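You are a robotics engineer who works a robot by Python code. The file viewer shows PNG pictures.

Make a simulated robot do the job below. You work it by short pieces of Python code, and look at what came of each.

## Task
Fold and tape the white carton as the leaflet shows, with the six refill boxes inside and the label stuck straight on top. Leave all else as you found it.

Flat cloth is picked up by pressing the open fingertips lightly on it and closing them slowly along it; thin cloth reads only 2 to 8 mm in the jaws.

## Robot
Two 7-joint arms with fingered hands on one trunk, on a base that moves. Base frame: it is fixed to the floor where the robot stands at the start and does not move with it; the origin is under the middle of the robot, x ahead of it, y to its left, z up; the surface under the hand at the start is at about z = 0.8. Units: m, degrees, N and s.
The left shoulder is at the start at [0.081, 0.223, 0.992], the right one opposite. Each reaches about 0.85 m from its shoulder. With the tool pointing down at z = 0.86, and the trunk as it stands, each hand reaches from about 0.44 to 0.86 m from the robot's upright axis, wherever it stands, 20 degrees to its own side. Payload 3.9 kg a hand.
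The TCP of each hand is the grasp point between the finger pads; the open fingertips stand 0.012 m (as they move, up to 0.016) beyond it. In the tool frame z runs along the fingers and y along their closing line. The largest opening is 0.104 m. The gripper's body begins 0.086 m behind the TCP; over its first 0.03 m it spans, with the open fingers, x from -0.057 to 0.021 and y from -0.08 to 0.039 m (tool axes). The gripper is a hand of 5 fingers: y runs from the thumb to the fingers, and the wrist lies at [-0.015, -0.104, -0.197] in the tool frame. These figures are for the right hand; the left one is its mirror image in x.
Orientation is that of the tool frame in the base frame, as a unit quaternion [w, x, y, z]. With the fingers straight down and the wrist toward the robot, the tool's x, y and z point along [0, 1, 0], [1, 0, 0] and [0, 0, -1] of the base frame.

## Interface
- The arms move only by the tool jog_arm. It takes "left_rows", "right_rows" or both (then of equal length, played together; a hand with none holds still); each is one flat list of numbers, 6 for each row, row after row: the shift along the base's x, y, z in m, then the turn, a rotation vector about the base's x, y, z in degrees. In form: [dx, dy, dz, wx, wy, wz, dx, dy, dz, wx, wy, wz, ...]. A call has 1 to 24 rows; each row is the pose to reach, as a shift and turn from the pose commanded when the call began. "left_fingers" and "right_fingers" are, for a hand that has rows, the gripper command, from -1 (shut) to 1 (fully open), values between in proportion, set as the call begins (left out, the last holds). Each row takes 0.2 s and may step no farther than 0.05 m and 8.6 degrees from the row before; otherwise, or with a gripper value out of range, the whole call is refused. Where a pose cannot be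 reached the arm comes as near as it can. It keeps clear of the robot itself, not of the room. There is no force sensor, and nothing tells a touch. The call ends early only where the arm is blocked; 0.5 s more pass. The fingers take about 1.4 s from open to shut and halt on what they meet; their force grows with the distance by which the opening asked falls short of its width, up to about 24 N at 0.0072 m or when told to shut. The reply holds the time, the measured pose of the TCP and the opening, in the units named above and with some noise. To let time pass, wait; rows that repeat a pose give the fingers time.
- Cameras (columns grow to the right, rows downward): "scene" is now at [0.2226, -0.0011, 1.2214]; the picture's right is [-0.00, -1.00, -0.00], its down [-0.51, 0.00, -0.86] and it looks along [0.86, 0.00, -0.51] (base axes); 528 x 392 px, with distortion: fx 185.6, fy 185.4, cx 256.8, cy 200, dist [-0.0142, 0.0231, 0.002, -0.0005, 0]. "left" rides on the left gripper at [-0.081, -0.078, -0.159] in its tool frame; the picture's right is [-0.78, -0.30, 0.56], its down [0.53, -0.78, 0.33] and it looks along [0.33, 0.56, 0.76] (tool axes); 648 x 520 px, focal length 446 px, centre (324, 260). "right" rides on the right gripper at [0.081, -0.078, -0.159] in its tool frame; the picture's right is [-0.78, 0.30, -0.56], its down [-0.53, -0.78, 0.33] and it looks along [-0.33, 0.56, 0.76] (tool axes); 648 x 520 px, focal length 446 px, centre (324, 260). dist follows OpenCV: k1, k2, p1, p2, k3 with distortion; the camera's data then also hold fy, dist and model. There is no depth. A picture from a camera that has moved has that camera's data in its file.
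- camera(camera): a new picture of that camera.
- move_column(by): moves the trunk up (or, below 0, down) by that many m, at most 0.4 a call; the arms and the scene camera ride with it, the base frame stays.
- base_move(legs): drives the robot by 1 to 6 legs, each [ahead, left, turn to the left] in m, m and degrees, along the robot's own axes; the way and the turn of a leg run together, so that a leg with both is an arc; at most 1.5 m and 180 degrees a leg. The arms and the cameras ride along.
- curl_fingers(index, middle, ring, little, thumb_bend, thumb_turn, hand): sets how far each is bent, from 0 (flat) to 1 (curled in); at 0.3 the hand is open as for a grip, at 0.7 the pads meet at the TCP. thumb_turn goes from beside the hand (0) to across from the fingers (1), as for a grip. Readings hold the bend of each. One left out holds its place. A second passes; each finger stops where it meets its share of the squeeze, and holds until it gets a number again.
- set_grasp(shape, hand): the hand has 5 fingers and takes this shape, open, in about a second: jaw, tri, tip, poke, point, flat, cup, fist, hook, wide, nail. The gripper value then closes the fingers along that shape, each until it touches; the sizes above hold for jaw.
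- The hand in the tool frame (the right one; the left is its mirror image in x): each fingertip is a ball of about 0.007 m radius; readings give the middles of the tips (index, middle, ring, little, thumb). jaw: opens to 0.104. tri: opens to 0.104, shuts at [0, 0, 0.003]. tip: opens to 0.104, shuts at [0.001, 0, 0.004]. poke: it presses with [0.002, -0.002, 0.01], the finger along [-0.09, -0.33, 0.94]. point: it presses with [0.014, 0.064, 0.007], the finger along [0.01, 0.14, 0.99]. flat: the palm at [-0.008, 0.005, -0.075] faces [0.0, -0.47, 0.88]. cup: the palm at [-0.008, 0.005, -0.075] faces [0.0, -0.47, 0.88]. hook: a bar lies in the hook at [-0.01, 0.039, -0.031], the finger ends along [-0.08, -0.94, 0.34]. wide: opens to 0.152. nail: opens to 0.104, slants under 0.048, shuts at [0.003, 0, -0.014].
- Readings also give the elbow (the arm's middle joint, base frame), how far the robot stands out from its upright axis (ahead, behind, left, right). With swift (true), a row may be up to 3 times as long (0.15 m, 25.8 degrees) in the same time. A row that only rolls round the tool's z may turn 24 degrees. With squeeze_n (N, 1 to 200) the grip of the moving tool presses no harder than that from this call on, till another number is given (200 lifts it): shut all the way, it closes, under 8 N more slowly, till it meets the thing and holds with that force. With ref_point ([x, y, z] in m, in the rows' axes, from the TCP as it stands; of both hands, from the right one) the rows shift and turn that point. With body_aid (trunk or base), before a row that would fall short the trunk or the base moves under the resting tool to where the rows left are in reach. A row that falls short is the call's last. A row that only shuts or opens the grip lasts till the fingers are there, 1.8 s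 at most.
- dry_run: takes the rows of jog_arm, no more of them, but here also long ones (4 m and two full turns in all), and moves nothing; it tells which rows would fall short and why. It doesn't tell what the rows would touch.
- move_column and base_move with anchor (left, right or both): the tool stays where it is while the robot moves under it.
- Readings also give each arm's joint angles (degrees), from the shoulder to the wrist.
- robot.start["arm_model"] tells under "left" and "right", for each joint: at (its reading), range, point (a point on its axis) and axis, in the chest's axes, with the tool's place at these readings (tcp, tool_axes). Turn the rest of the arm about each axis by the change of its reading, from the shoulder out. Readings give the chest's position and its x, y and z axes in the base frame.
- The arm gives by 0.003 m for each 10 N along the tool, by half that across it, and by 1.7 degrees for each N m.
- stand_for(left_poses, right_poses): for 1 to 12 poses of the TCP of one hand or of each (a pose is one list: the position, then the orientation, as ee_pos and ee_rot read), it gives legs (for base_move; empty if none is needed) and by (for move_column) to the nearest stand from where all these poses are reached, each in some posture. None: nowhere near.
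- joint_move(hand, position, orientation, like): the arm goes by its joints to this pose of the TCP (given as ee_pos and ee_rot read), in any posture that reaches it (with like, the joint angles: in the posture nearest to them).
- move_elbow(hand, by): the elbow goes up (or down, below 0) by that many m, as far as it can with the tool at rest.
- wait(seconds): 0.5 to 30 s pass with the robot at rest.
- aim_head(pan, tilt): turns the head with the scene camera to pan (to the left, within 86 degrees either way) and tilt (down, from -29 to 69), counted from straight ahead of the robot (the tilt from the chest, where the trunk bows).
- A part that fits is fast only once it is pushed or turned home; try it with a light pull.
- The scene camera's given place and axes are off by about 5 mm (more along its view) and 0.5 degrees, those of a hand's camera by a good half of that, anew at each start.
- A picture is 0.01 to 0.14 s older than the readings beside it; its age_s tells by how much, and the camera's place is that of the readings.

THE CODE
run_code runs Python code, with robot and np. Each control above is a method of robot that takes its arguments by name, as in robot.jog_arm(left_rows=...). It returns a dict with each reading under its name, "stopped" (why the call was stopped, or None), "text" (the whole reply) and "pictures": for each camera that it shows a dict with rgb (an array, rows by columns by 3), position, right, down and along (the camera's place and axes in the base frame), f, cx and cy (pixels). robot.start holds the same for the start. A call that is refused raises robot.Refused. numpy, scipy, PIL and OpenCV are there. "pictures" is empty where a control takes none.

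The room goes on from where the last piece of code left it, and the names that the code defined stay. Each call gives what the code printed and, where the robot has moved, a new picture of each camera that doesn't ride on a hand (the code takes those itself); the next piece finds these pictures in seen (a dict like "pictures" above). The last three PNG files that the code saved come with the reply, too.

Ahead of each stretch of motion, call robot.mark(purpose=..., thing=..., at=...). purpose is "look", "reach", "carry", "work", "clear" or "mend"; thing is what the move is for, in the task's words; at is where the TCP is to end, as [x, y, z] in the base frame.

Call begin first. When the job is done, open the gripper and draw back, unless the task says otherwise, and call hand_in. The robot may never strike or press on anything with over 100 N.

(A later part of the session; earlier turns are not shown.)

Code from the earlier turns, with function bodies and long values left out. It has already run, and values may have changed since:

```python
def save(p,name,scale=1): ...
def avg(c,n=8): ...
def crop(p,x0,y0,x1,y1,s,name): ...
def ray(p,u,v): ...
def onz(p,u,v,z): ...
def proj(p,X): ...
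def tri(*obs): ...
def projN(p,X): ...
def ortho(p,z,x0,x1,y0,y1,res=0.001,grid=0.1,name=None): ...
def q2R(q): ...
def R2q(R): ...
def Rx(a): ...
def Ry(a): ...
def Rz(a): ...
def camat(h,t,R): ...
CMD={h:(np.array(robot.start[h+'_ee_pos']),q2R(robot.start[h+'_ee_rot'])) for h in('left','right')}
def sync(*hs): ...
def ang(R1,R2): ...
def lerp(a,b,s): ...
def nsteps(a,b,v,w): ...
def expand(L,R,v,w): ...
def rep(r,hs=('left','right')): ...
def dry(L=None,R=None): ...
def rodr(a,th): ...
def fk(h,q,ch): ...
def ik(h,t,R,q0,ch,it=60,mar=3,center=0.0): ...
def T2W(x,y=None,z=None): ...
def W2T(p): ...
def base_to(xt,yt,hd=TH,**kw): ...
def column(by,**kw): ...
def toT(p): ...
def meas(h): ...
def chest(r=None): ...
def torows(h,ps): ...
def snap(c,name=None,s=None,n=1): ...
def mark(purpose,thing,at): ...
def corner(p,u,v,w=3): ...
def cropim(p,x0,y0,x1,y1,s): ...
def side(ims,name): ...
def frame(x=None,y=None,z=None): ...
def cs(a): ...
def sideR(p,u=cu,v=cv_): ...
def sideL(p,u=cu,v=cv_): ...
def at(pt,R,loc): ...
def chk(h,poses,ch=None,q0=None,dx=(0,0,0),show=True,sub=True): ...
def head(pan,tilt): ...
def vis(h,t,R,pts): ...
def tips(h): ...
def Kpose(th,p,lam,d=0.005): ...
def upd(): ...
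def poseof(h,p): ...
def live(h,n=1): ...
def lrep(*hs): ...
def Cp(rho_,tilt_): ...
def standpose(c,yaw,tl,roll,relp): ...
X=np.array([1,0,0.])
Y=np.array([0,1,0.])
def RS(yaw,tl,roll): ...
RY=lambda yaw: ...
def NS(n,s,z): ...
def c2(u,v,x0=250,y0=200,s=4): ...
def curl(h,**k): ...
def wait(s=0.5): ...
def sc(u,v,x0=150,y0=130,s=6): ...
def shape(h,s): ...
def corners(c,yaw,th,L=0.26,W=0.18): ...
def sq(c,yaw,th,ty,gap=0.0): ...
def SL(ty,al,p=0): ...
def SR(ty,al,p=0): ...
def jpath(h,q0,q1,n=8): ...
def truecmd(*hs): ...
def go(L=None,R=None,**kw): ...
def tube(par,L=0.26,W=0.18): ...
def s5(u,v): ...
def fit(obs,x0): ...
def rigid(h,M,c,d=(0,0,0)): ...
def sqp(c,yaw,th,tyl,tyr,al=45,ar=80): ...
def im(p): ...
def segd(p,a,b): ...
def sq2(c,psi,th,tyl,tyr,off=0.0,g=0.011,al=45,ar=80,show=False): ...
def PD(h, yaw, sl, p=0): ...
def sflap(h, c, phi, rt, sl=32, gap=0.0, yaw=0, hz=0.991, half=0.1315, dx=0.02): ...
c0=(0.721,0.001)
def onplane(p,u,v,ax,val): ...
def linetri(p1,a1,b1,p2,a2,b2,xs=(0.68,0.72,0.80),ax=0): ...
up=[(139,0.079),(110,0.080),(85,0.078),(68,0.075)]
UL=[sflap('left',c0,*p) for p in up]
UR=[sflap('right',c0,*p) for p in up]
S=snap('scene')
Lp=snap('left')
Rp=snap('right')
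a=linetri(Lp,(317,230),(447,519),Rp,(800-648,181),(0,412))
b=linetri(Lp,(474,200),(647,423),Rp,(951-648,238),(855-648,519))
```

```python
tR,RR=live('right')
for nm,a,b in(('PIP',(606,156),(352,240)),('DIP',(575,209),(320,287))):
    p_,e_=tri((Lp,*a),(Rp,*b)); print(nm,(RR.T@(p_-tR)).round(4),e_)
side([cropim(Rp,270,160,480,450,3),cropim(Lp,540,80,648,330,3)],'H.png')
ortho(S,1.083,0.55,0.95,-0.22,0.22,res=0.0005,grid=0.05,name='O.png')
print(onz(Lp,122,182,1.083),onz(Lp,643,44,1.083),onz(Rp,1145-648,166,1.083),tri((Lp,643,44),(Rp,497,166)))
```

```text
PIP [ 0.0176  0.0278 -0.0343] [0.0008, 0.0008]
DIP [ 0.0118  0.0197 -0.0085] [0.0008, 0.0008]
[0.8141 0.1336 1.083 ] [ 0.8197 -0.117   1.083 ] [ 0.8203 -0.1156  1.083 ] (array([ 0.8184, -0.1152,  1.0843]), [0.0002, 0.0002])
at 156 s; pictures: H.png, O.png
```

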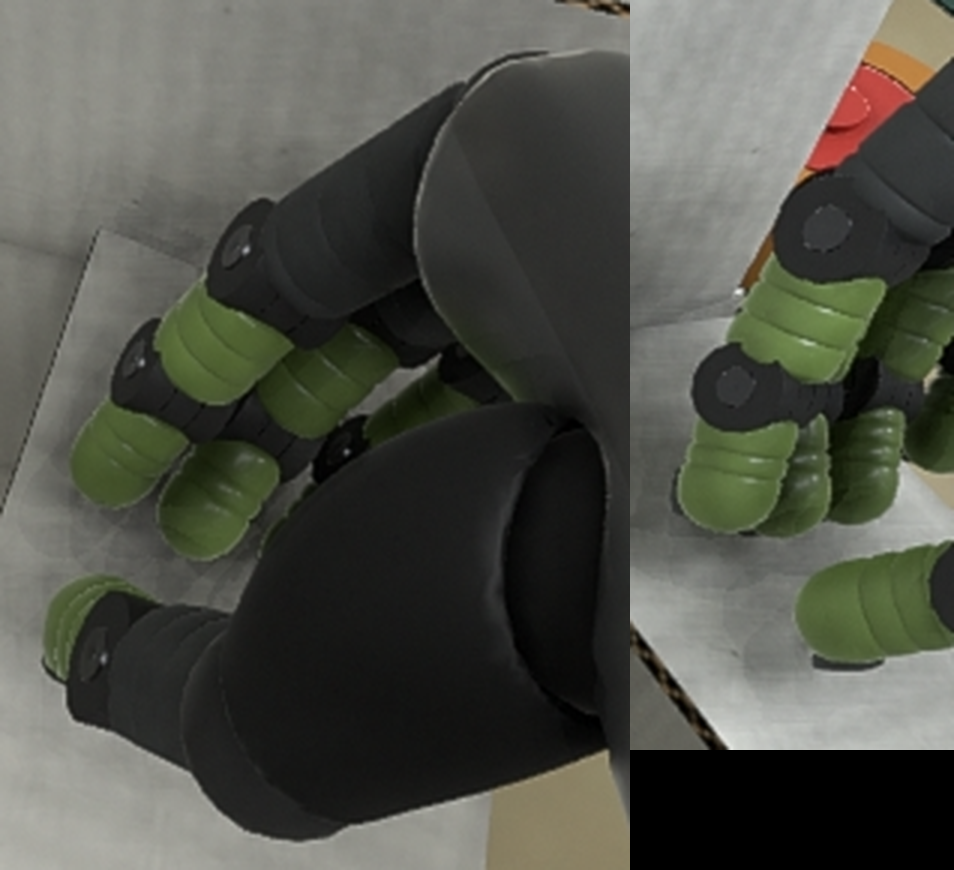

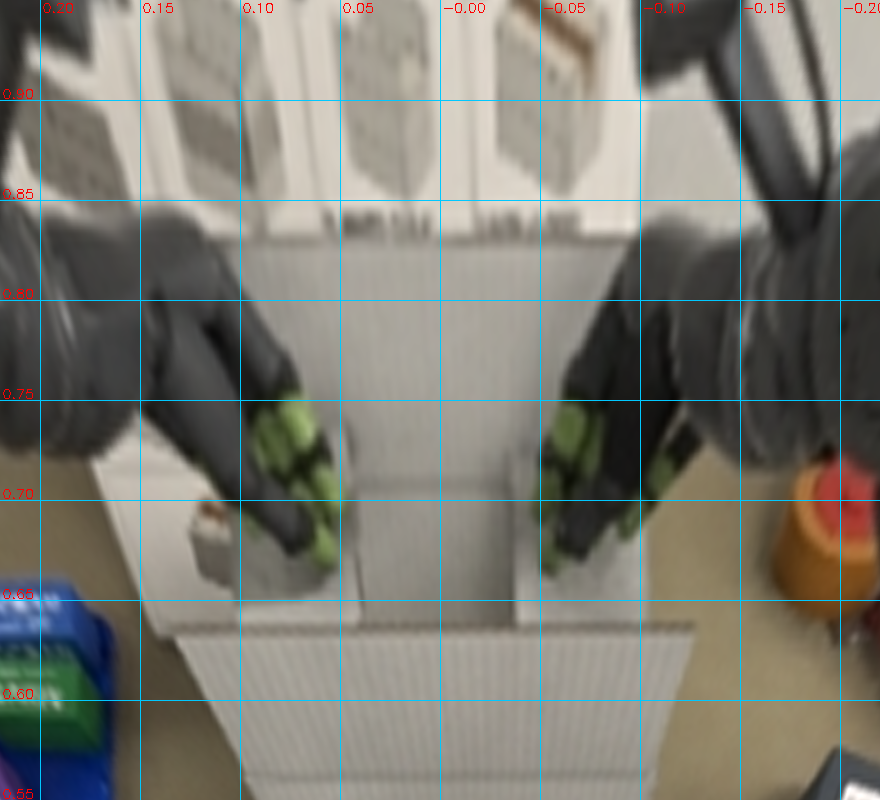

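```python
def balls(h,g):
    a=(g+1)/2; B=[]; nm=[]
    mix=lambda c,o:np.array(c)*(1-a)+np.array(o)*a
    for n_,x0,x1,dz in(('i',0.006,0.011,0),('m',-0.011,-0.008,0.001),('r',-0.028,-0.027,-0.0035),('l',-0.043,-0.047,-0.016)):
        bump=0.022*a*(1-a)
        B+=[[x0,*mix((0.007,0.0035+dz),(0.059,0.003+dz-(0.006 if n_=='l' else 0)))+[0,bump],0.007],[(x0+x1)/2,*mix((0.016,-0.008+dz),(0.061,-0.013+dz))+[0,bump],0.008],[x1,*mix((0.026,-0.034+dz*.6),(0.056,-0.039+dz*.6)),0.0095],[x1,0.024,-0.072,0.013]]
        nm+=[n_+k for k in('tip','dip','pip','mcp')]
    B+=[[0,*mix((-0.008,0.003),(-0.06,0.002))+[0,0.022*a*(1-a)],0.007],[0,*mix((-0.024,-0.012),(-0.059,-0.021)),0.009],[0.003,*mix((-0.038,-0.05),(-0.05,-0.06)),0.014]]; nm+=['ttip','tip_','tmcp']
    B+=[[0,-0.005,-0.1,0.024],[-0.034,-0.005,-0.1,0.024],[0,-0.045,-0.105,0.022],[-0.03,-0.045,-0.12,0.026],[-0.015,-0.075,-0.155,0.032],[-0.015,-0.104,-0.197,0.05],[0.081,-0.078,-0.159,0.022]]
    nm+=['p1','p2','p3','p4','neck','wrist','cam']
    B=np.array(B,float)
    if h=='left': B[:,0]*=-1
    return B,nm
def wb(h,P_,g):
    B,nm=balls(h,g); return P_[0]+B[:,:3]@P_[1].T,B[:,3],nm
def rectd(pts,o,e1,l1,e2,l2):
    d=pts-o; u=np.clip(d@e1,0,l1); v=np.clip(d@e2,0,l2); return np.linalg.norm(d-np.outer(u,e1)-np.outer(v,e2),axis=1)-0.0015
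def lrect(c,sd,al,hz=0.9945,yaw=0):
    M=Rz(yaw); co,si=cs(al); return (np.array([c[0],c[1],hz])+M@[sd*0.0915,-0.127,0],M@Y,0.254,M@[-sd*si,0,co],0.088)
def srect(c,sd,ph,hz=0.991,yaw=0):
    M=Rz(yaw); co,si=cs(ph); return (np.array([c[0],c[1],hz])+M@[-0.087,sd*0.1315,0],M@X,0.174,M@[0,-sd*si,co],0.089)
def clear(h,P_,g,rects):
    p,r,nm=wb(h,P_,g); out=[]
    for k,rc in rects.items():
        d=rectd(p,*rc)-r; i=d.argmin(); out.append(f'{k}:{d[i]*1000:.0f}({nm[i]})')
    return ' '.join(out)
def lflap(h,c,sd,al,rt,R_,g,y,gap=0,hz=0.9945,yaw=0,use=None):
    # pose whose hand just touches the long flap (sd=-1 near, +1 far) at angle al; index tip rt from the crease
    rc=lrect(c,sd,al,hz,yaw); M=Rz(yaw); co,si=cs(al); n=M@[sd*co,0,si]; B,nm=balls(h,g)
    t=rc[0]+rc[1]*(0.127+y)+rc[3]*rt+n*0.05-R_@B[0,:3]
    sel=np.array([(use is None) or k[0] in use for k in nm])
    for _ in range(12):
        p,r,_n=wb(h,(t,R_),g); t=t-n*((rectd(p,*rc)-r)[sel].min()-gap)
    return (t,R_)
c0=(0.721,0.005)
HL=[((0.74,0.06,1.06),Rx(-22)@RY(15)),((0.738,0.03,1.068),Rx(-8)@RY(50)),((0.768,0.009,1.045),RY(80)),((0.768,0.009,0.988),RY(80))]
RP=SR(0,38,15)
HR=[((0.72,-0.125,1.075),SR(0,34,3)),((0.635,-0.165,1.085),SR(0,38,10)),lflap('right',c0,-1,0,0.066,RP,-0.8,-0.075,gap=0.02),lflap('right',c0,-1,0,0.066,RP,-0.8,-0.075,gap=0.008)]
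PR=[lflap('right',c0,-1,a_,r_,RP,-0.8,-0.075) for a_,r_ in((0,0.066),(18,0.068),(36,0.07),(54,0.072))]
print(RY(80).round(2))
rs=dict(near=lrect(c0,-1,0),far=lrect(c0,1,-3),sl=srect(c0,1,71),sr=srect(c0,-1,74))
for h,W_,gs in(('left',HL,[-0.8,0,1,1,1]),('right',HR,[-0.8]*5)):
    cur=CMD[h]
    for i,P_ in enumerate(W_):
        P_=(np.array(P_[0]),P_[1])
        for s in(0.5,1): print(h,i,s,clear(h,lerp(cur,P_,s),gs[i]*(1-s)+gs[i+1]*s,rs))
        cur=P_
print([p[0].round(3) for p in HR[2:]+PR], clear('left',(np.array(HL[3][0]),HL[3][1]),1,dict(near=lrect(c0,-1,54))))
_=dry(L=HL+[HL[-1]]*4,R=HR+PR)
_=chk('left',HL); _=chk('right',HR+PR)
```

```text
[[-0.98  0.17  0.  ]
 [ 0.17  0.98  0.  ]
 [ 0.    0.   -1.  ]]
left 0 0.5 near:56(tmcp) far:30(ipip) sl:10(mtip) sr:94(itip)
left 0 1 near:60(tip_) far:26(ipip) sl:21(mtip) sr:90(ttip)
left 1 0.5 near:57(tip_) far:21(idip) sl:25(mtip) sr:68(ttip)
left 1 1 near:61(tip_) far:23(idip) sl:35(itip) sr:54(ttip)
left 2 0.5 near:85(lmcp) far:20(idip) sl:26(itip) sr:34(ttip)
left 2 1 near:88(lmcp) far:18(ipip) sl:17(itip) sr:20(ttip)
left 3 0.5 near:82(lmcp) far:16(ipip) sl:-7(mtip) sr:-7(ttip)
left 3 1 near:77(p4) far:15(ipip) sl:-4(ldip) sr:-6(tip_)
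right 0 0.5 near:47(tmcp) far:47(mpip) sl:136(itip) sr:34(rtip)
right 0 1 near:50(tmcp) far:66(ipip) sl:170(itip) sr:62(rtip)
right 1 0.5 near:24(tip_) far:113(idip) sl:191(itip) sr:74(mtip)
right 1 1 near:31(ttip) far:160(idip) sl:212(itip) sr:87(mtip)
right 2 0.5 near:-5(idip) far:181(ipip) sl:167(itip) sr:59(rtip)
right 2 1 near:20(mpip) far:207(mpip) sl:127(itip) sr:51(rtip)
right 3 0.5 near:14(mpip) far:201(mpip) sl:125(itip) sr:47(rtip)
right 3 1 near:8(mpip) far:195(mpip) sl:124(itip) sr:43(rtip)
[array([ 0.579, -0.076,  1.058]), array([ 0.591, -0.076,  1.058]), array([ 0.6  , -0.076,  1.058]), array([ 0.623, -0.076,  1.062]), array([ 0.642, -0.076,  1.06 ]), array([ 0.661, -0.076,  1.053])] near:14(lmcp)
right hand would fall short: row 3, 4, 5 (row 3: joint 4 at its end (1 is at the shoulder); short by 0.073 m and 4.0 degrees; another posture of the arm reaches the last pose; with body_aid the robot looks for a place from which the rows are in reach)
left fingertips at the last pose, as now bent (base frame): [[0.747, -0.211, 0.984], [0.732, -0.203, 0.984], [0.718, -0.195, 0.988], [0.706, -0.187, 1.0], [0.731, -0.231, 0.985]]
right fingertips at the last pose, as now bent (base frame): [[0.623, -0.267, 1.056], [0.619, -0.279, 1.045], [0.614, -0.295, 1.038], [0.607, -0.313, 1.039], [0.599, -0.261, 1.048]]
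l 0 [  95   41  -80  107 -114   77  -90] err 0mm 0.0deg elbow [0.5  0.39 1.19] wrist [0.64 0.12 1.25]
l 1 [ 118   16 -107   90  -94   93  -58] err 0mm 0.0deg elbow [0.53 0.26 1.31] wrist [ 0.66 -0.01  1.27]
l 2 [ 113   -6 -117   57  -83  105  -47] err 0mm 0.0deg elbow [0.55 0.14 1.29] wrist [ 0.73 -0.09  1.24]
l 3 [ 107   -5 -117   59  -87  103  -43] err 0mm 0.0deg elbow [0.56 0.14 1.25] wrist [ 0.73 -0.09  1.19]
r 0 [  67   45  -48  116 -121   73 -106] err 0mm 0.0deg elbow [ 0.47 -0.48  1.09] wrist [ 0.61 -0.24  1.23]
r 1 [  63   65  -48  139 -124   64  -90] err 0mm 0.0deg elbow [ 0.38 -0.55  1.12] wrist [ 0.5  -0.29  1.21]
r 2 [  65   40  -56  141 -141   87  -78] err 37mm 5.5deg elbow [ 0.48 -0.45  1.07] wrist [ 0.48 -0.18  1.2 ]
r 3 [  66   42  -58  141 -143   84  -77] err 29mm 4.2deg elbow [ 0.48 -0.46  1.07] wrist [ 0.48 -0.18  1.19]
r 4 [  67   43  -61  141 -144   82  -76] err 24mm 3.3deg elbow [ 0.47 -0.47  1.08] wrist [ 0.48 -0.18  1.19]
r 5 [  73   46  -68  141 -146   78  -70] err 8mm 1.0deg elbow [ 0.47 -0.48  1.11] wrist [ 0.48 -0.19  1.18]
r 6 [  75   47  -71  139 -148   75  -70] err 0mm 0.0deg elbow [ 0.47 -0.48  1.11] wrist [ 0.49 -0.19  1.18]
r 7 [  75   47  -72  136 -148   71  -71] err 0mm 0.0deg elbow [ 0.47 -0.48  1.11] wrist [ 0.51 -0.19  1.17]
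at 156 s; pictures: scene
```

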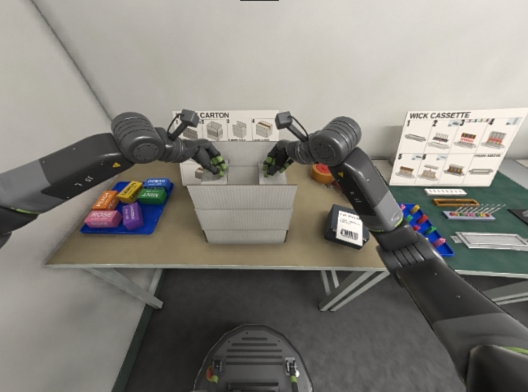

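```python
RP=SR(12,40,0)
HR=[((0.715,-0.13,1.075),SR(3,34,0)),((0.62,-0.17,1.085),SR(10,40,0)),((0.585,-0.135,1.07),RP),lflap('right',c0,-1,0,0.066,RP,-0.8,-0.075,gap=0.008)]
PR=[lflap('right',c0,-1,a_,r_,SR(ty_,40,0),-0.8,-0.075) for a_,r_,ty_ in((0,0.066,12),(18,0.068,10),(36,0.07,7),(54,0.072,4))]
cur=CMD['right']
for i,P_ in enumerate(HR):
    P_=(np.array(P_[0]),P_[1])
    for s in(0.33,0.66,1): print(i,s,clear('right',lerp(cur,P_,s),-0.8,rs))
    cur=P_
for p,a_ in zip(PR,(0,18,36,54)): print(p[0].round(3),clear('right',p,-0.8,dict(near=lrect(c0,-1,a_))))
_=dry(L=HL+[HL[-1]]*4,R=HR+PR)
_=chk('right',HR+PR)
```

```text
0 0.33 near:49(tmcp) far:43(rpip) sl:126(itip) sr:24(rtip)
0 0.66 near:46(tmcp) far:53(mpip) sl:149(itip) sr:43(rtip)
0 1 near:50(tip_) far:68(ipip) sl:173(itip) sr:63(rtip)
1 0.33 near:32(tip_) far:101(ipip) sl:187(itip) sr:70(mtip)
1 0.66 near:26(ttip) far:134(ipip) sl:200(itip) sr:77(mtip)
1 1 near:29(itip) far:168(ipip) sl:213(itip) sr:85(mtip)
2 0.33 near:20(itip) far:174(mpip) sl:201(itip) sr:77(mtip)
2 0.66 near:13(idip) far:182(mpip) sl:190(itip) sr:69(rtip)
2 1 near:16(idip) far:190(rpip) sl:179(itip) sr:64(rtip)
3 0.33 near:11(mpip) far:189(lpip) sl:163(itip) sr:59(rtip)
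3 0.66 near:7(mpip) far:189(lpip) sl:146(itip) sr:55(rtip)
3 1 near:8(rpip) far:191(lpip) sl:130(itip) sr:52(rtip)
[ 0.581 -0.08   1.061] near:0(rpip)
[ 0.609 -0.08   1.069] near:-0(rpip)
[ 0.637 -0.08   1.068] near:0(ldip)
[ 0.661 -0.079  1.058] near:0(ltip)
every row is in reach
left fingertips at the last pose, as now bent (base frame): [[0.747, -0.211, 0.984], [0.732, -0.203, 0.984], [0.718, -0.195, 0.988], [0.706, -0.187, 1.0], [0.731, -0.231, 0.985]]
right fingertips at the last pose, as now bent (base frame): [[0.622, -0.266, 1.058], [0.619, -0.279, 1.047], [0.616, -0.294, 1.04], [0.614, -0.314, 1.039], [0.596, -0.266, 1.055]]
r 0 [  67   45  -47  114 -113   73 -113] err 0mm 0.0deg elbow [ 0.47 -0.48  1.09] wrist [ 0.62 -0.26  1.23]
r 1 [  65   68  -48  128  -94   57 -118] err 0mm 0.0deg elbow [ 0.37 -0.55  1.13] wrist [ 0.54 -0.32  1.23]
r 2 [  66   66  -52  136 -101   56 -109] err 0mm 0.0deg elbow [ 0.38 -0.55  1.12] wrist [ 0.51 -0.29  1.21]
r 3 [  70   56  -59  139 -113   60  -95] err 0mm 0.0deg elbow [ 0.43 -0.52  1.11] wrist [ 0.5  -0.24  1.2 ]
r 4 [  72   56  -61  137 -113   59  -96] err 0mm 0.0deg elbow [ 0.43 -0.52  1.12] wrist [ 0.51 -0.24  1.2 ]
r 5 [  75   54  -63  132 -112   59  -97] err 0mm 0.0deg elbow [ 0.44 -0.51  1.12] wrist [ 0.53 -0.23  1.21]
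r 6 [  76   52  -65  128 -114   59  -95] err 0mm 0.0deg elbow [ 0.45 -0.5   1.13] wrist [ 0.55 -0.23  1.21]
r 7 [  77   51  -68  125 -118   58  -93] err 0mm 0.0deg elbow [ 0.46 -0.5   1.13] wrist [ 0.57 -0.22  1.2 ]
at 156 s; pictures: scene
```

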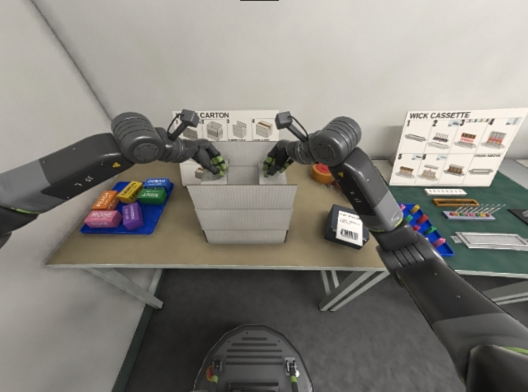

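```python
mark('reach','short and long bottom flaps of the white carton',HL[3][0])
go(L=HL,R=HR,lf=1,v=[0.03,0.03,0.03,0.014])
lrep('left','right')
S=snap('scene'); Lp=snap('left'); Rp=snap('right')
side([im(Lp),im(Rp)],'H.png')
```

```text
t 161.1
 left: pos [0.769  0.007  0.9886] err [ 1.  -2.   0.6]mm 0.3deg w=0.094 q=[101.4, -2.0, -103.8, 60.1, -99.3, 110.4, -42.9]
 right: pos [ 0.5736 -0.0796  1.0593] err [ 0.7  0.8 -1.5]mm 0.2deg w=0.011 q=[42.1, 30.0, -22.8, 139.4, -119.7, 93.3, -109.9]
 live left [0.7678 0.0066 0.9881] err [-0.2 -2.4  0.1] 0.35 bend [0.31, 0.3, 0.3, 0.31, 0.36, 0.97] 
   tips [[0.784, 0.0642, 0.9858], [0.767, 0.0662, 0.9841], [0.7577, -0.0524, 0.9877]]
 live right [ 0.5731 -0.0787  1.0608] err [ 0.2  1.7 -0. ] 0.11 bend [0.66, 0.66, 0.66, 0.66, 0.65, 1.0] 
   tips [[0.5837, -0.0693, 1.0613], [0.5862, -0.0819, 1.0511], [0.5603, -0.0787, 1.0587]]
at 164 s; pictures: scene, H.png
```

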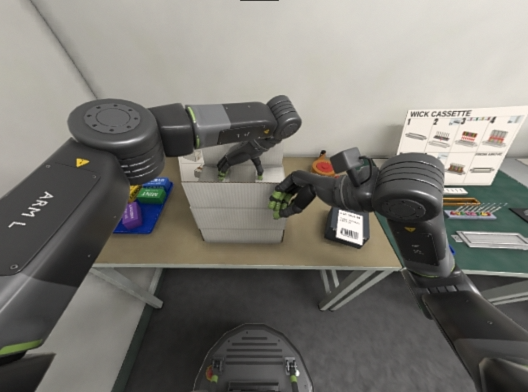

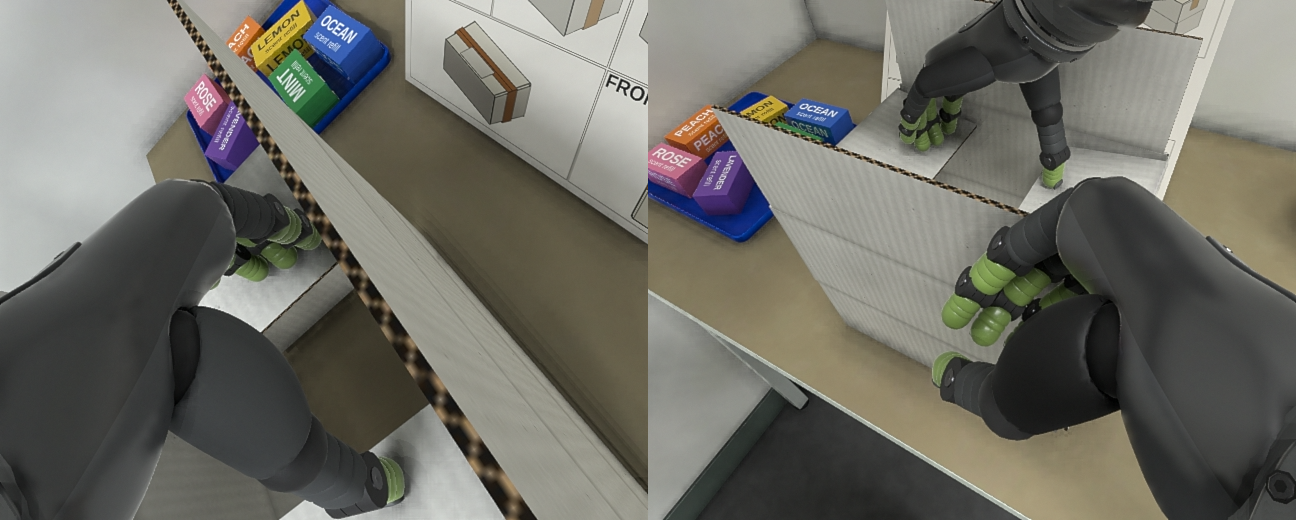

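```python
keepL=Lp
mark('work','near long bottom flap of the white carton',PR[-1][0])
go(R=PR,v=0.012)
lrep('left','right')
S=snap('scene'); Lp=snap('left'); Rp=snap('right')
side([im(Lp),im(Rp)],'H.png')
side([cropim(S,140,100,350,270,5)],'S.png')
```

```text
t 166.6
 right: pos [ 0.6604 -0.0799  1.0576] err [-0.7 -1.  -0.3]mm 0.1deg w=0.0109 q=[45.7, 26.5, -25.9, 125.7, -128.4, 89.6, -113.1]
 live left [0.7681 0.0068 0.9882] err [ 0.1 -2.2  0.2] 0.23 bend [0.31, 0.3, 0.3, 0.31, 0.33, 0.97] 
   tips [[0.7843, 0.0645, 0.986], [0.7673, 0.0664, 0.9843], [0.7577, -0.0523, 0.9869]]
 live right [ 0.661  -0.0786  1.057 ] err [-0.1  0.3 -0.9] 0.16 bend [0.66, 0.66, 0.66, 0.66, 0.65, 1.0] 
   tips [[0.6728, -0.0707, 1.0575], [0.6735, -0.0836, 1.0473], [0.6483, -0.0769, 1.0549]]
at 169 s; pictures: scene, H.png, S.png
```

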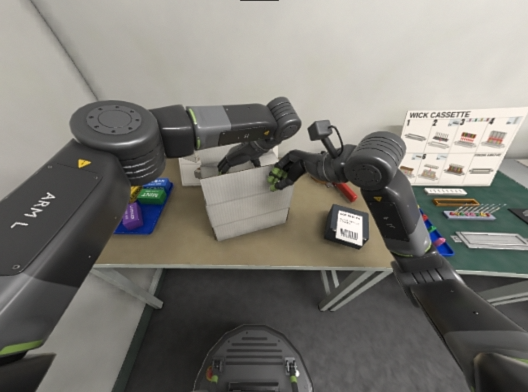

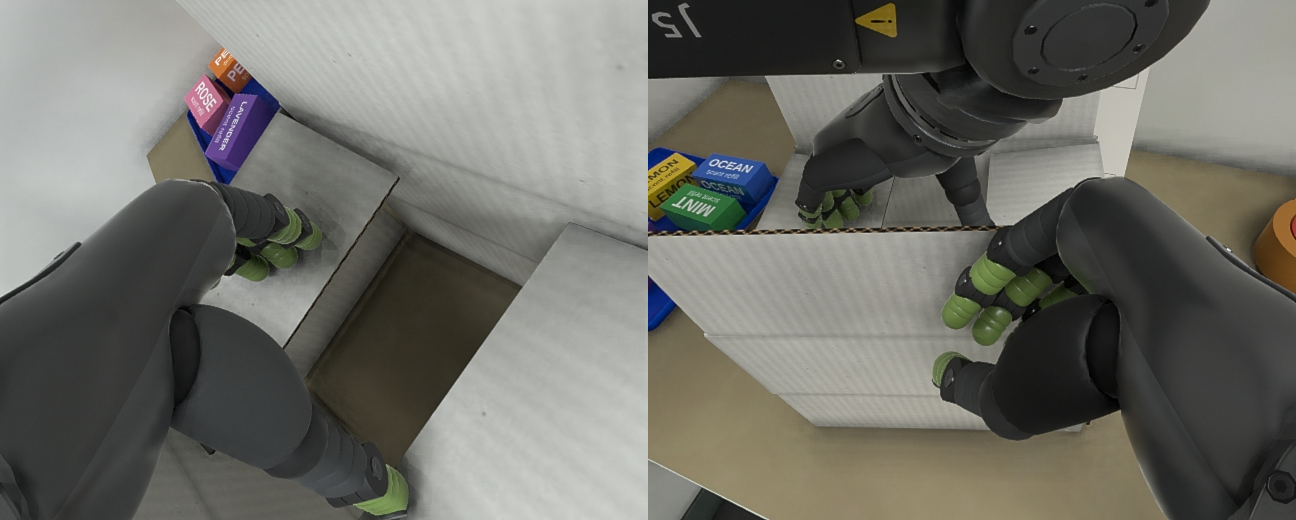

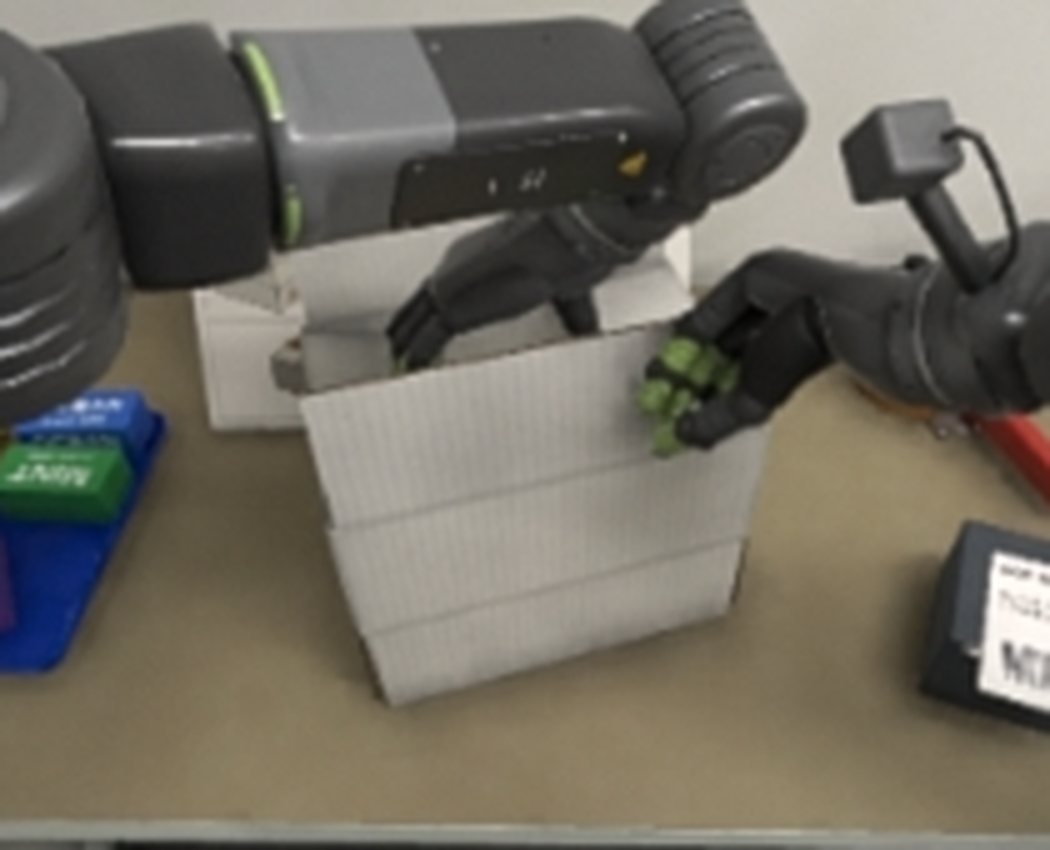

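```python
def sc5(u,v): return 140+u/5-0.4,100+v/5-0.4
print('near bottom L,R',onz(Rp,817-648,426,0.8).round(4),onz(Rp,1082-648,431,0.8).round(4), onz(S,*sc5(395,705),0.8).round(4),onz(S,*sc5(727,610),0.8).round(4))
print('D upper crease',tri((Rp,705-648,335),(S,*sc5(329,528))),onz(Rp,57,335,0.993))
print('D lower crease',tri((Rp,775-648,394),(S,*sc5(368,636))),onz(Rp,127,394,0.889))
print('near flap top',linetri(Rp,(0,233),(345,227),S,sc5(302,400),sc5(670,321),xs=(0.1,0,-0.1),ax=1).round(4))
print('L short tip far',tri((Lp,399,179),(Rp,892-648,176)))
print('R short tip far',tri((Lp,568,223),(Rp,992-648,153)))
print('A',tri((Lp,279,110),(Rp,797-648,153)), 'B', onz(Rp,1098-648,144,0.993))
side([cropim(Rp,100,60,500,280,3)],'H.png')
```

```text
near bottom L,R [0.642  0.0927 0.8   ] [ 0.7248 -0.1465  0.8   ] [0.6465 0.1006 0.8   ] [ 0.7287 -0.1419  0.8   ]
D upper crease (array([0.6444, 0.1044, 0.9892]), [0.0054, 0.0054]) [0.6399 0.0946 0.993 ]
D lower crease (array([0.6429, 0.1008, 0.887 ]), [0.0042, 0.0042]) [0.6402 0.0952 0.889 ]
near flap top [[ 0.6251  0.1     1.1047]
 [ 0.6602  0.      1.1043]
 [ 0.6952 -0.1     1.1038]]
L short tip far (array([0.8356, 0.0722, 0.9589]), [0.0003, 0.0003])
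R short tip far (array([ 0.8685, -0.0135,  0.9791]), [0.0006, 0.0006])
A (array([0.8115, 0.1477, 0.9885]), [0.0015, 0.0015]) B [ 0.8878 -0.0973  0.993 ]
at 169 s; pictures: H.png
```

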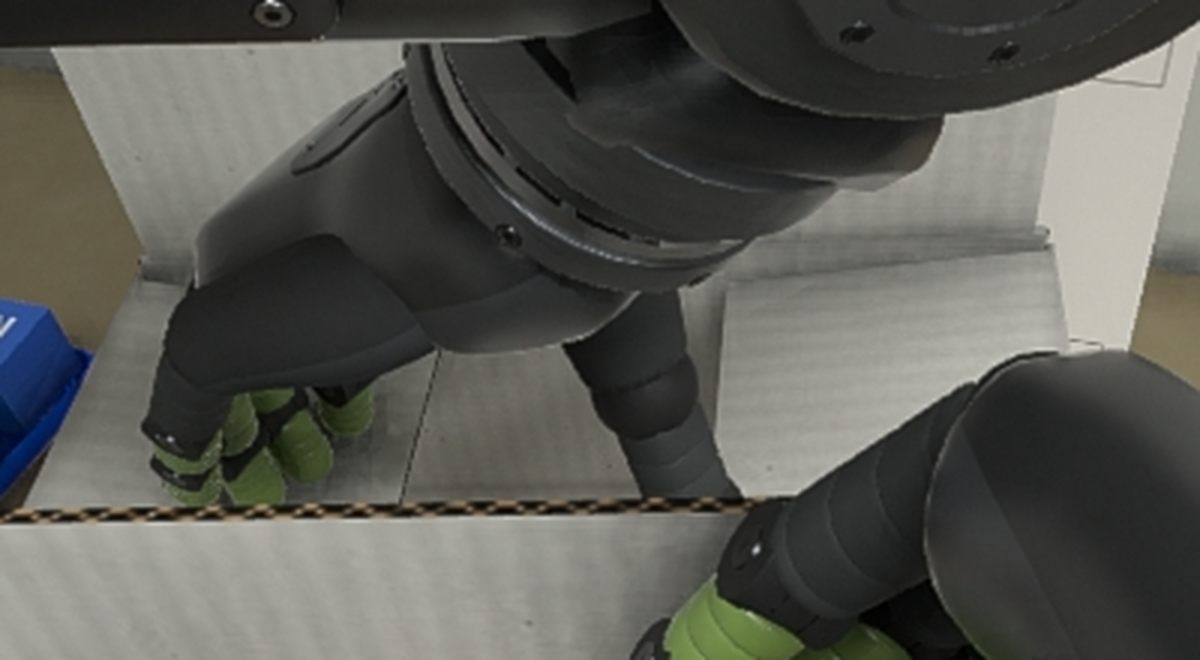

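```python
def bx(c,yaw,x,y,z): return np.array([c[0],c[1],0])+Rz(yaw)@[x,y,z]
def rectsof(c,yaw,an,af,pl=72,pr=72,dz=0):
    return dict(near=lrect(c,-1,an,0.9945+dz,yaw),far=lrect(c,1,af,0.9945+dz,yaw),sl=srect(c,1,pl,0.991+dz,yaw),sr=srect(c,-1,pr,0.991+dz,yaw))
def pathclear(h,W_,gs,rs,ss=(0.33,0.66,1)):
    cur=CMD[h]
    for i,P_ in enumerate(W_):
        P_=(np.array(P_[0]),P_[1])
        for s in ss: print(h[0],i,s,clear(h,lerp(cur,P_,s),gs[i]*(1-s)+gs[i+1]*s,rs))
        cur=P_
def hh(PL,gl,PR_,gr):
    a,ra,na=wb('left',PL,gl); b,rb,nb=wb('right',PR_,gr); d=np.linalg.norm(a[:,None]-b[None],axis=2)-ra[:,None]-rb[None]; i,j=np.unravel_index(d.argmin(),d.shape); return f'hands {d[i,j]*1000:.0f} ({na[i]},{nb[j]})'
def lfar(c,yaw,al,rt,R_,g,y,gap=0,hz=0.9945):
    # left fingers' pads on the outside of the far flap
    rc=lrect(c,1,al,hz,yaw); co,si=cs(al); n=Rz(yaw)@[co,0,si]; B,nm=balls('left',g)
    t=rc[0]+rc[1]*(0.127+y)+rc[3]*rt-R_@B[0,:3]
    p=t+B[[0,4,8,12],:3]@R_.T
    return (t+n*(0.0085+gap-((p-rc[0])@n).min()),R_)
c1=(0.767,0.0); y1=18.7; GL=-0.3
A0=lfar(c1,y1,-2,0.07,SL(y1,35),GL,0.015,gap=0.01)
WL=[((0.77,0.02,1.06),RY(72)),((0.80,0.045,1.118),Rz(42)@SL(0,18)),(A0[0]+[0,0,0.05],A0[1]),A0]
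B0=lflap('right',c1,-1,0,0.066,SR(y1,40),-0.8,-0.015,gap=0.008,yaw=y1)
WR=[(CMD['right'][0]+Rz(y1)@[-0.012,0,0],SR(8,40)),(B0[0]+Rz(y1)@[-0.004,-0.015,0],SR(14,40)),B0,B0]
rs=rectsof(c1,y1,0,-2)
pathclear('left',WL,[1,0.6,0,GL,GL],rs); pathclear('right',WR,[-0.8]*5,rs,(0.5,1))
def both(c,yaw,al,rl=0.07,rr=0.068,hz=0.9945,sl=35,sr=40,yl=0.015,yr=-0.015):
    return lfar(c,yaw,al,rl,SL(yaw,sl),GL,yl,hz=hz),lflap('right',c,-1,al,rr,SR(yaw,sr),-0.8,yr,yaw=yaw,hz=hz)
Q=[both(c1,y1,a_) for a_ in(0,12,25,45,65,90)]
for q_,a_ in zip(Q,(0,12,25,45,65,90)): print(a_,q_[0][0].round(3),q_[1][0].round(3),hh(q_[0],GL,q_[1],-0.8),clear('left',q_[0],GL,rectsof(c1,y1,a_,a_,90,90)))
_=dry(L=WL+[q_[0] for q_ in Q],R=WR+[q_[1] for q_ in Q])
```

```text
l 0 0.33 near:41(p4) far:39(ipip) sl:-8(rtip) sr:6(ttip)
l 0 0.66 near:58(tip_) far:38(ipip) sl:5(itip) sr:13(ttip)
l 0 1 near:59(tip_) far:37(idip) sl:27(itip) sr:35(ttip)
l 1 0.33 near:68(tip_) far:24(idip) sl:43(mtip) sr:58(ttip)
l 1 0.66 near:81(tip_) far:18(itip) sl:60(mtip) sr:81(ttip)
l 1 1 near:99(tip_) far:23(mtip) sl:78(mtip) sr:103(ttip)
l 2 0.33 near:111(tip_) far:14(rtip) sl:75(rtip) sr:104(ttip)
l 2 0.66 near:125(tip_) far:8(rtip) sl:73(rtip) sr:105(ttip)
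l 2 1 near:140(tip_) far:15(rtip) sl:74(rtip) sr:106(ttip)
l 3 0.33 near:135(tmcp) far:9(rtip) sl:59(rtip) sr:93(ttip)
l 3 0.66 near:122(wrist) far:9(itip) sl:44(rtip) sr:81(ttip)
l 3 1 near:107(wrist) far:9(lmcp) sl:30(rtip) sr:71(ttip)
r 0 0.5 near:6(ipip) far:190(ipip) sl:88(itip) sr:35(mtip)
r 0 1 near:11(ipip) far:195(ipip) sl:90(itip) sr:40(mtip)
r 1 0.5 near:13(mpip) far:198(ipip) sl:90(itip) sr:42(rtip)
r 1 1 near:14(mpip) far:200(ipip) sl:90(itip) sr:44(rdip)
r 2 0.5 near:11(mpip) far:197(ipip) sl:83(itip) sr:40(rdip)
r 2 1 near:8(mpip) far:193(lpip) sl:76(itip) sr:36(rdip)
r 3 0.5 near:8(mpip) far:193(lpip) sl:76(itip) sr:36(rdip)
r 3 1 near:8(mpip) far:193(lpip) sl:76(itip) sr:36(rdip)
0 [0.83  0.047 1.068] [ 0.65  -0.064  1.063] hands 140 (tmcp,ipip) near:102(wrist) far:-0(ltip) sl:50(rtip) sr:86(itip)
12 [0.819 0.044 1.069] [ 0.665 -0.059  1.067] hands 117 (tip_,ipip) near:85(tmcp) far:-0(rtip) sl:49(rtip) sr:86(itip)
25 [0.807 0.04  1.068] [ 0.682 -0.053  1.067] hands 89 (tip_,idip) near:59(tmcp) far:0(rtip) sl:48(rtip) sr:85(itip)
45 [0.789 0.033 1.062] [ 0.706 -0.045  1.059] hands 55 (tip_,idip) near:19(tip_) far:0(rtip) sl:42(rtip) sr:80(itip)
65 [0.771 0.028 1.049] [ 0.724 -0.039  1.047] hands 31 (ttip,itip) near:2(ttip) far:0(rtip) sl:29(rtip) sr:71(itip)
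90 [0.756 0.022 1.023] [ 0.741 -0.033  1.022] hands 22 (ttip,itip) near:14(ttip) far:0(rtip) sl:4(rtip) sr:56(itip)
every row is in reach
left fingertips at the last pose, as now bent (base frame): [[0.788, -0.207, 1.025], [0.787, -0.195, 1.013], [0.788, -0.179, 1.007], [0.784, -0.155, 1.014], [0.673, -0.206, 1.022]]
right fingertips at the last pose, as now bent (base frame): [[0.709, -0.243, 1.023], [0.71, -0.256, 1.012], [0.711, -0.272, 1.004], [0.714, -0.29, 1.004], [0.685, -0.249, 1.02]]
at 171 s; pictures: scene
```

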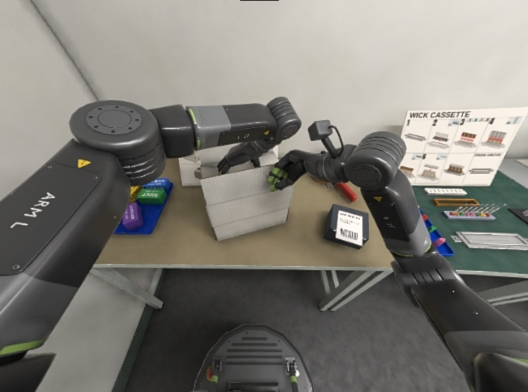

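```python
WL=[((0.77,0.02,1.06),RY(72)),((0.80,0.045,1.125),Rz(42)@SL(0,18)),(A0[0]+[0,0,0.055],A0[1]),A0]
mark('mend','far long bottom flap of the white carton',A0[0])
go(L=WL[:1],R=WR[:1],v=0.025,quiet=True)
go(L=WL[1:],R=WR[1:],lf=GL,v=[0.03,0.03,0.02])
lrep('left','right')
S=snap('scene'); Lp=snap('left'); Rp=snap('right')
side([im(Lp),im(Rp)],'H.png')
side([cropim(S,140,100,350,270,5)],'S.png')
```

```text
t 177.5
 left: pos [0.8414 0.0525 1.0658] err [-0.3  1.1 -1.4]mm 0.4deg w=0.0357 q=[105.2, 37.1, -100.8, 92.7, -115.0, 49.0, -80.7]
 right: pos [ 0.6425 -0.065   1.0604] err [ 0.2  1.6 -0.4]mm 0.3deg w=0.0111 q=[47.2, 26.3, -25.2, 121.2, -115.7, 87.6, -125.5]
 live left [0.8408 0.0522 1.0649] err [-0.9  0.8 -2.3] 0.49 bend [0.56, 0.57, 0.56, 0.56, 0.57, 1.0] 
   tips [[0.8664, 0.0535, 1.0654], [0.8627, 0.066, 1.0551], [0.8164, 0.0428, 1.0619]]
 live right [ 0.6424 -0.0637  1.0594] err [ 0.1  2.9 -1.4] 0.32 bend [0.66, 0.66, 0.66, 0.66, 0.65, 1.0] 
   tips [[0.6518, -0.0531, 1.0598], [0.6557, -0.0653, 1.0496], [0.6297, -0.0652, 1.0574]]
at 178 s; pictures: scene, H.png, S.png
```

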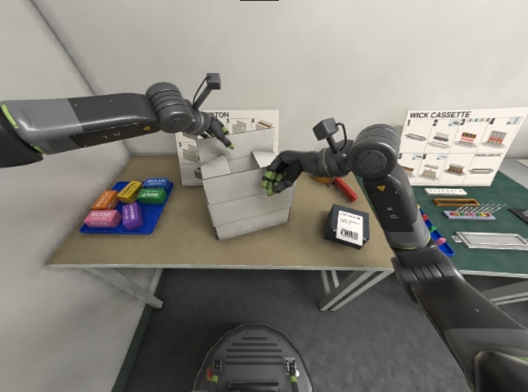

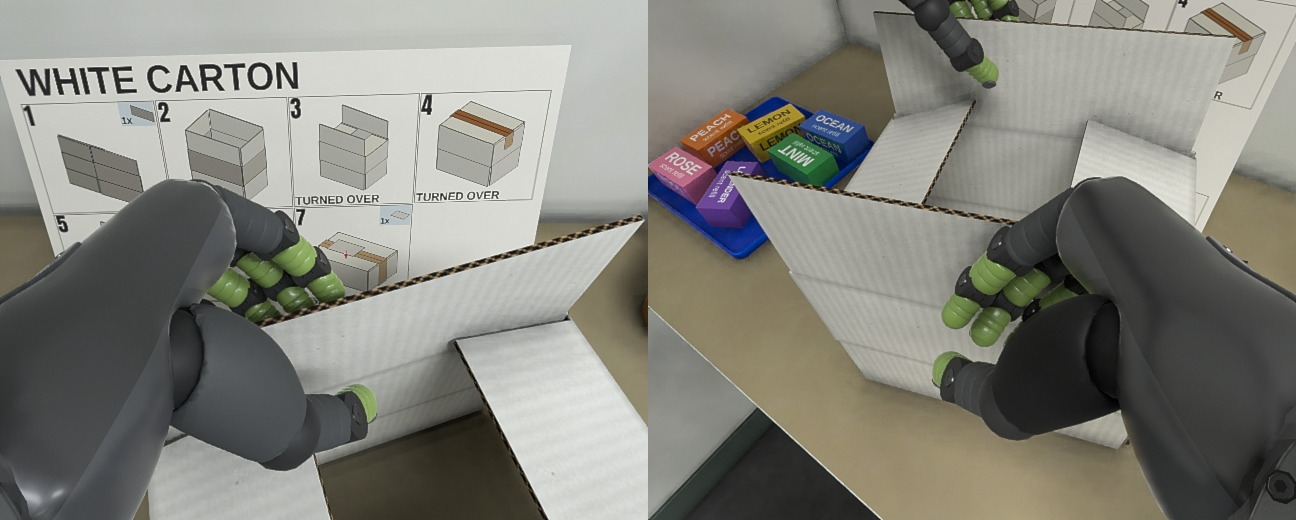

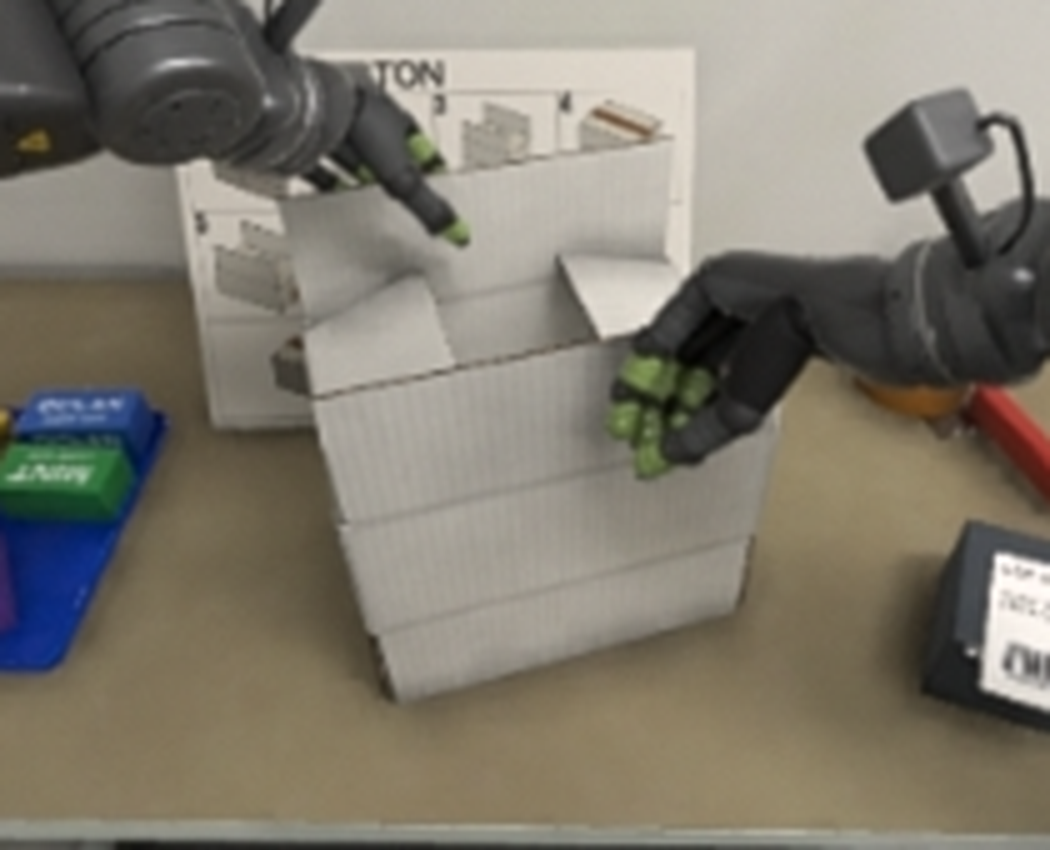

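```python
Bt=tri((Lp,641,218),(Rp,1233-648,38))[0]; At=onz(Rp,875-648,12,1.083); Dt=onz(Rp,731-648,175,1.083); print(Bt,At,Dt)
print('R short tip',tri((Lp,457,341),(Rp,1088-648,121))[0], 'B',tri((Lp,569,318),(Rp,1196-648,155))[0],'D',onz(Rp,790-648,272,0.993))
print('bottom',onz(Rp,868-648,378,0.8),onz(Rp,1118-648,449,0.8))
```

```text
[ 0.8961 -0.0885  1.0829] [0.8122 0.1425 1.083 ] [0.6426 0.086  1.083 ]
R short tip [ 0.8652 -0.0159  1.0137] B [ 0.893  -0.0949  0.9934] D [0.6404 0.0915 0.993 ]
bottom [0.6429 0.0893 0.8   ] [ 0.724  -0.1483  0.8   ]
at 178 s; pictures: none, as the robot has not moved
```

```python
c1=(0.768,-0.003); y1=19.3
Q=[both(c1,y1,a_) for a_ in(0,10,20)]
mark('work','long bottom flaps of the white carton',Q[-1][1][0])
go(L=[q_[0] for q_ in Q],R=[q_[1] for q_ in Q],v=0.006)
lrep('left','right')
S=snap('scene'); Lp=snap('left'); Rp=snap('right')
side([im(Lp),im(Rp)],'H.png')
side([cropim(S,140,100,350,270,5)],'S.png')
```

```text
t 179.8
 left: pos [0.8212 0.0492 1.0711] err [ 8.8 10.5  2.6]mm 1.5deg w=0.0422 q=[106.2, 38.5, -100.6, 98.9, -119.3, 53.4, -73.9]
 right: pos [ 0.6748 -0.0642  1.0698] err [-2.4 -5.   2.4]mm 1.8deg w=0.0096 q=[50.7, 25.0, -26.3, 114.7, -116.3, 86.0, -127.9]
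 live left [0.8197 0.0501 1.0699] err [ 7.3 11.4  1.4] 1.37 bend [0.5, 0.51, 0.53, 0.56, 0.55, 1.0] 
   tips [[0.8518, 0.0546, 1.0702], [0.8465, 0.0679, 1.0593], [0.7953, 0.039, 1.0664]]
 live right [ 0.6773 -0.0636  1.0687] err [ 0.1 -4.3  1.3] 1.72 bend [0.66, 0.71, 0.66, 0.66, 0.66, 1.0] 
   tips [[0.6869, -0.0532, 1.0693], [0.685, -0.0688, 1.0606], [0.6646, -0.0648, 1.0665]]
at 180 s; pictures: scene, H.png, S.png
```

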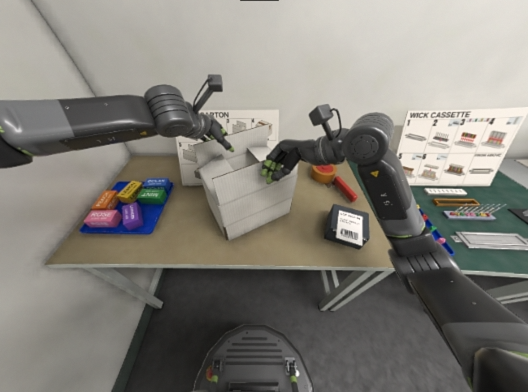

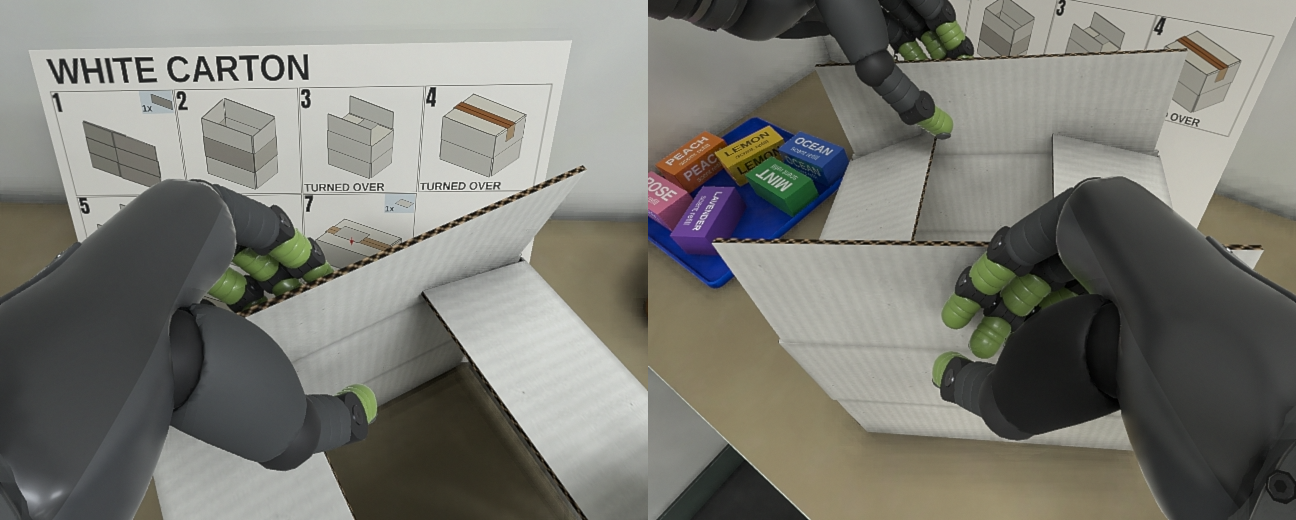

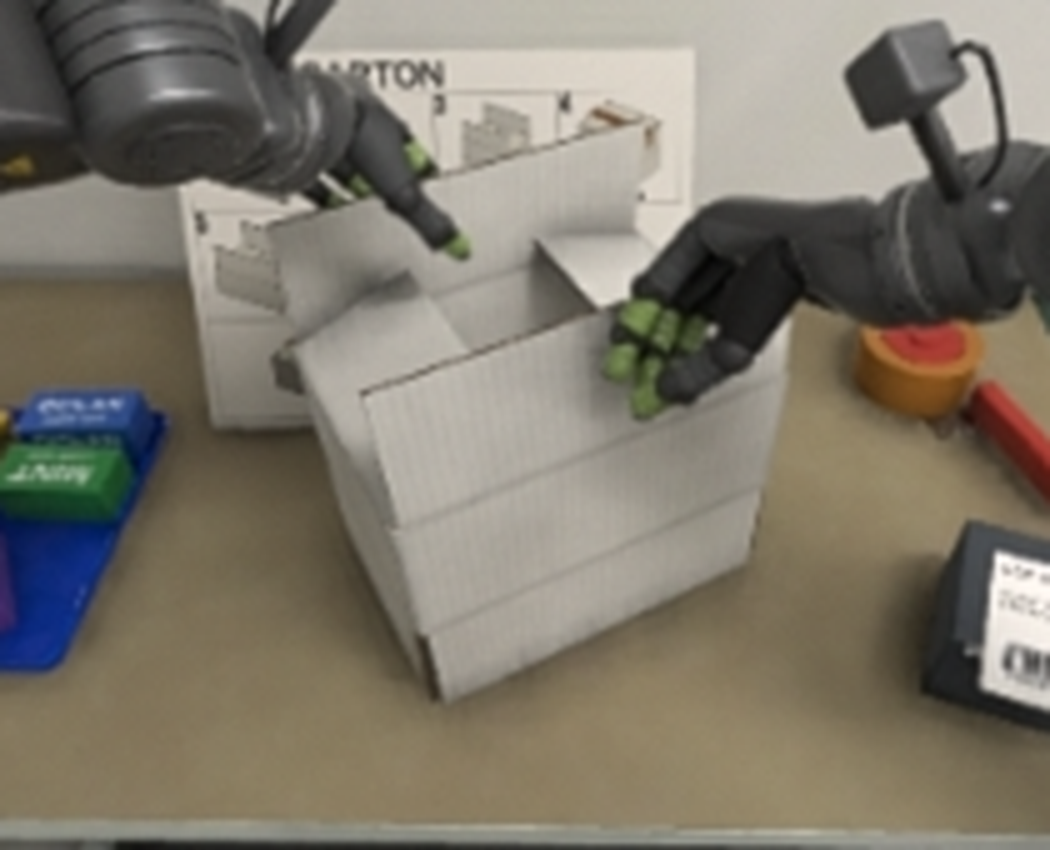

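```python
Bc=tri((Lp,522,262),(Rp,1158-648,152))[0]; Ac=onz(Rp,853-648,156,0.993); Dc=onz(Rp,780-648,342,0.993)
print(Bc,Ac,Dc,'bottomD',onz(Rp,870-648,431,0.8),'tops',tri((Lp,584,168),(Rp,1186-648,50))[0],onz(Rp,817-648,67,1.083),onz(Rp,713-648,241,1.083),onz(Rp,1262-648,247,1.083))
print('yaw',np.degrees(np.arctan2(Bc[0]-Ac[0],Ac[1]-Bc[1])),np.degrees(np.arctan2(Ac[1]-Dc[1],Ac[0]-Dc[0])),'centre',(Bc+Dc)/2)
print('short tips',tri((Lp,424,292),(Rp,1053-648,134))[0])
```

```text
[ 0.9178 -0.0726  1.0028] [0.7982 0.151  0.993 ] [0.6407 0.0634 0.993 ] bottomD [0.6461 0.0563 0.8   ] tops [ 0.9114 -0.0714  1.0896] [0.7886 0.1414 1.083 ] [0.6494 0.067  1.083 ] [ 0.7791 -0.1511  1.083 ]
yaw 28.134800530235918 29.070496749612403 centre [ 0.7793 -0.0046  0.9979]
short tips [ 0.8778 -0.0012  1.0211]
at 180 s; pictures: none, as the robot has not moved
```

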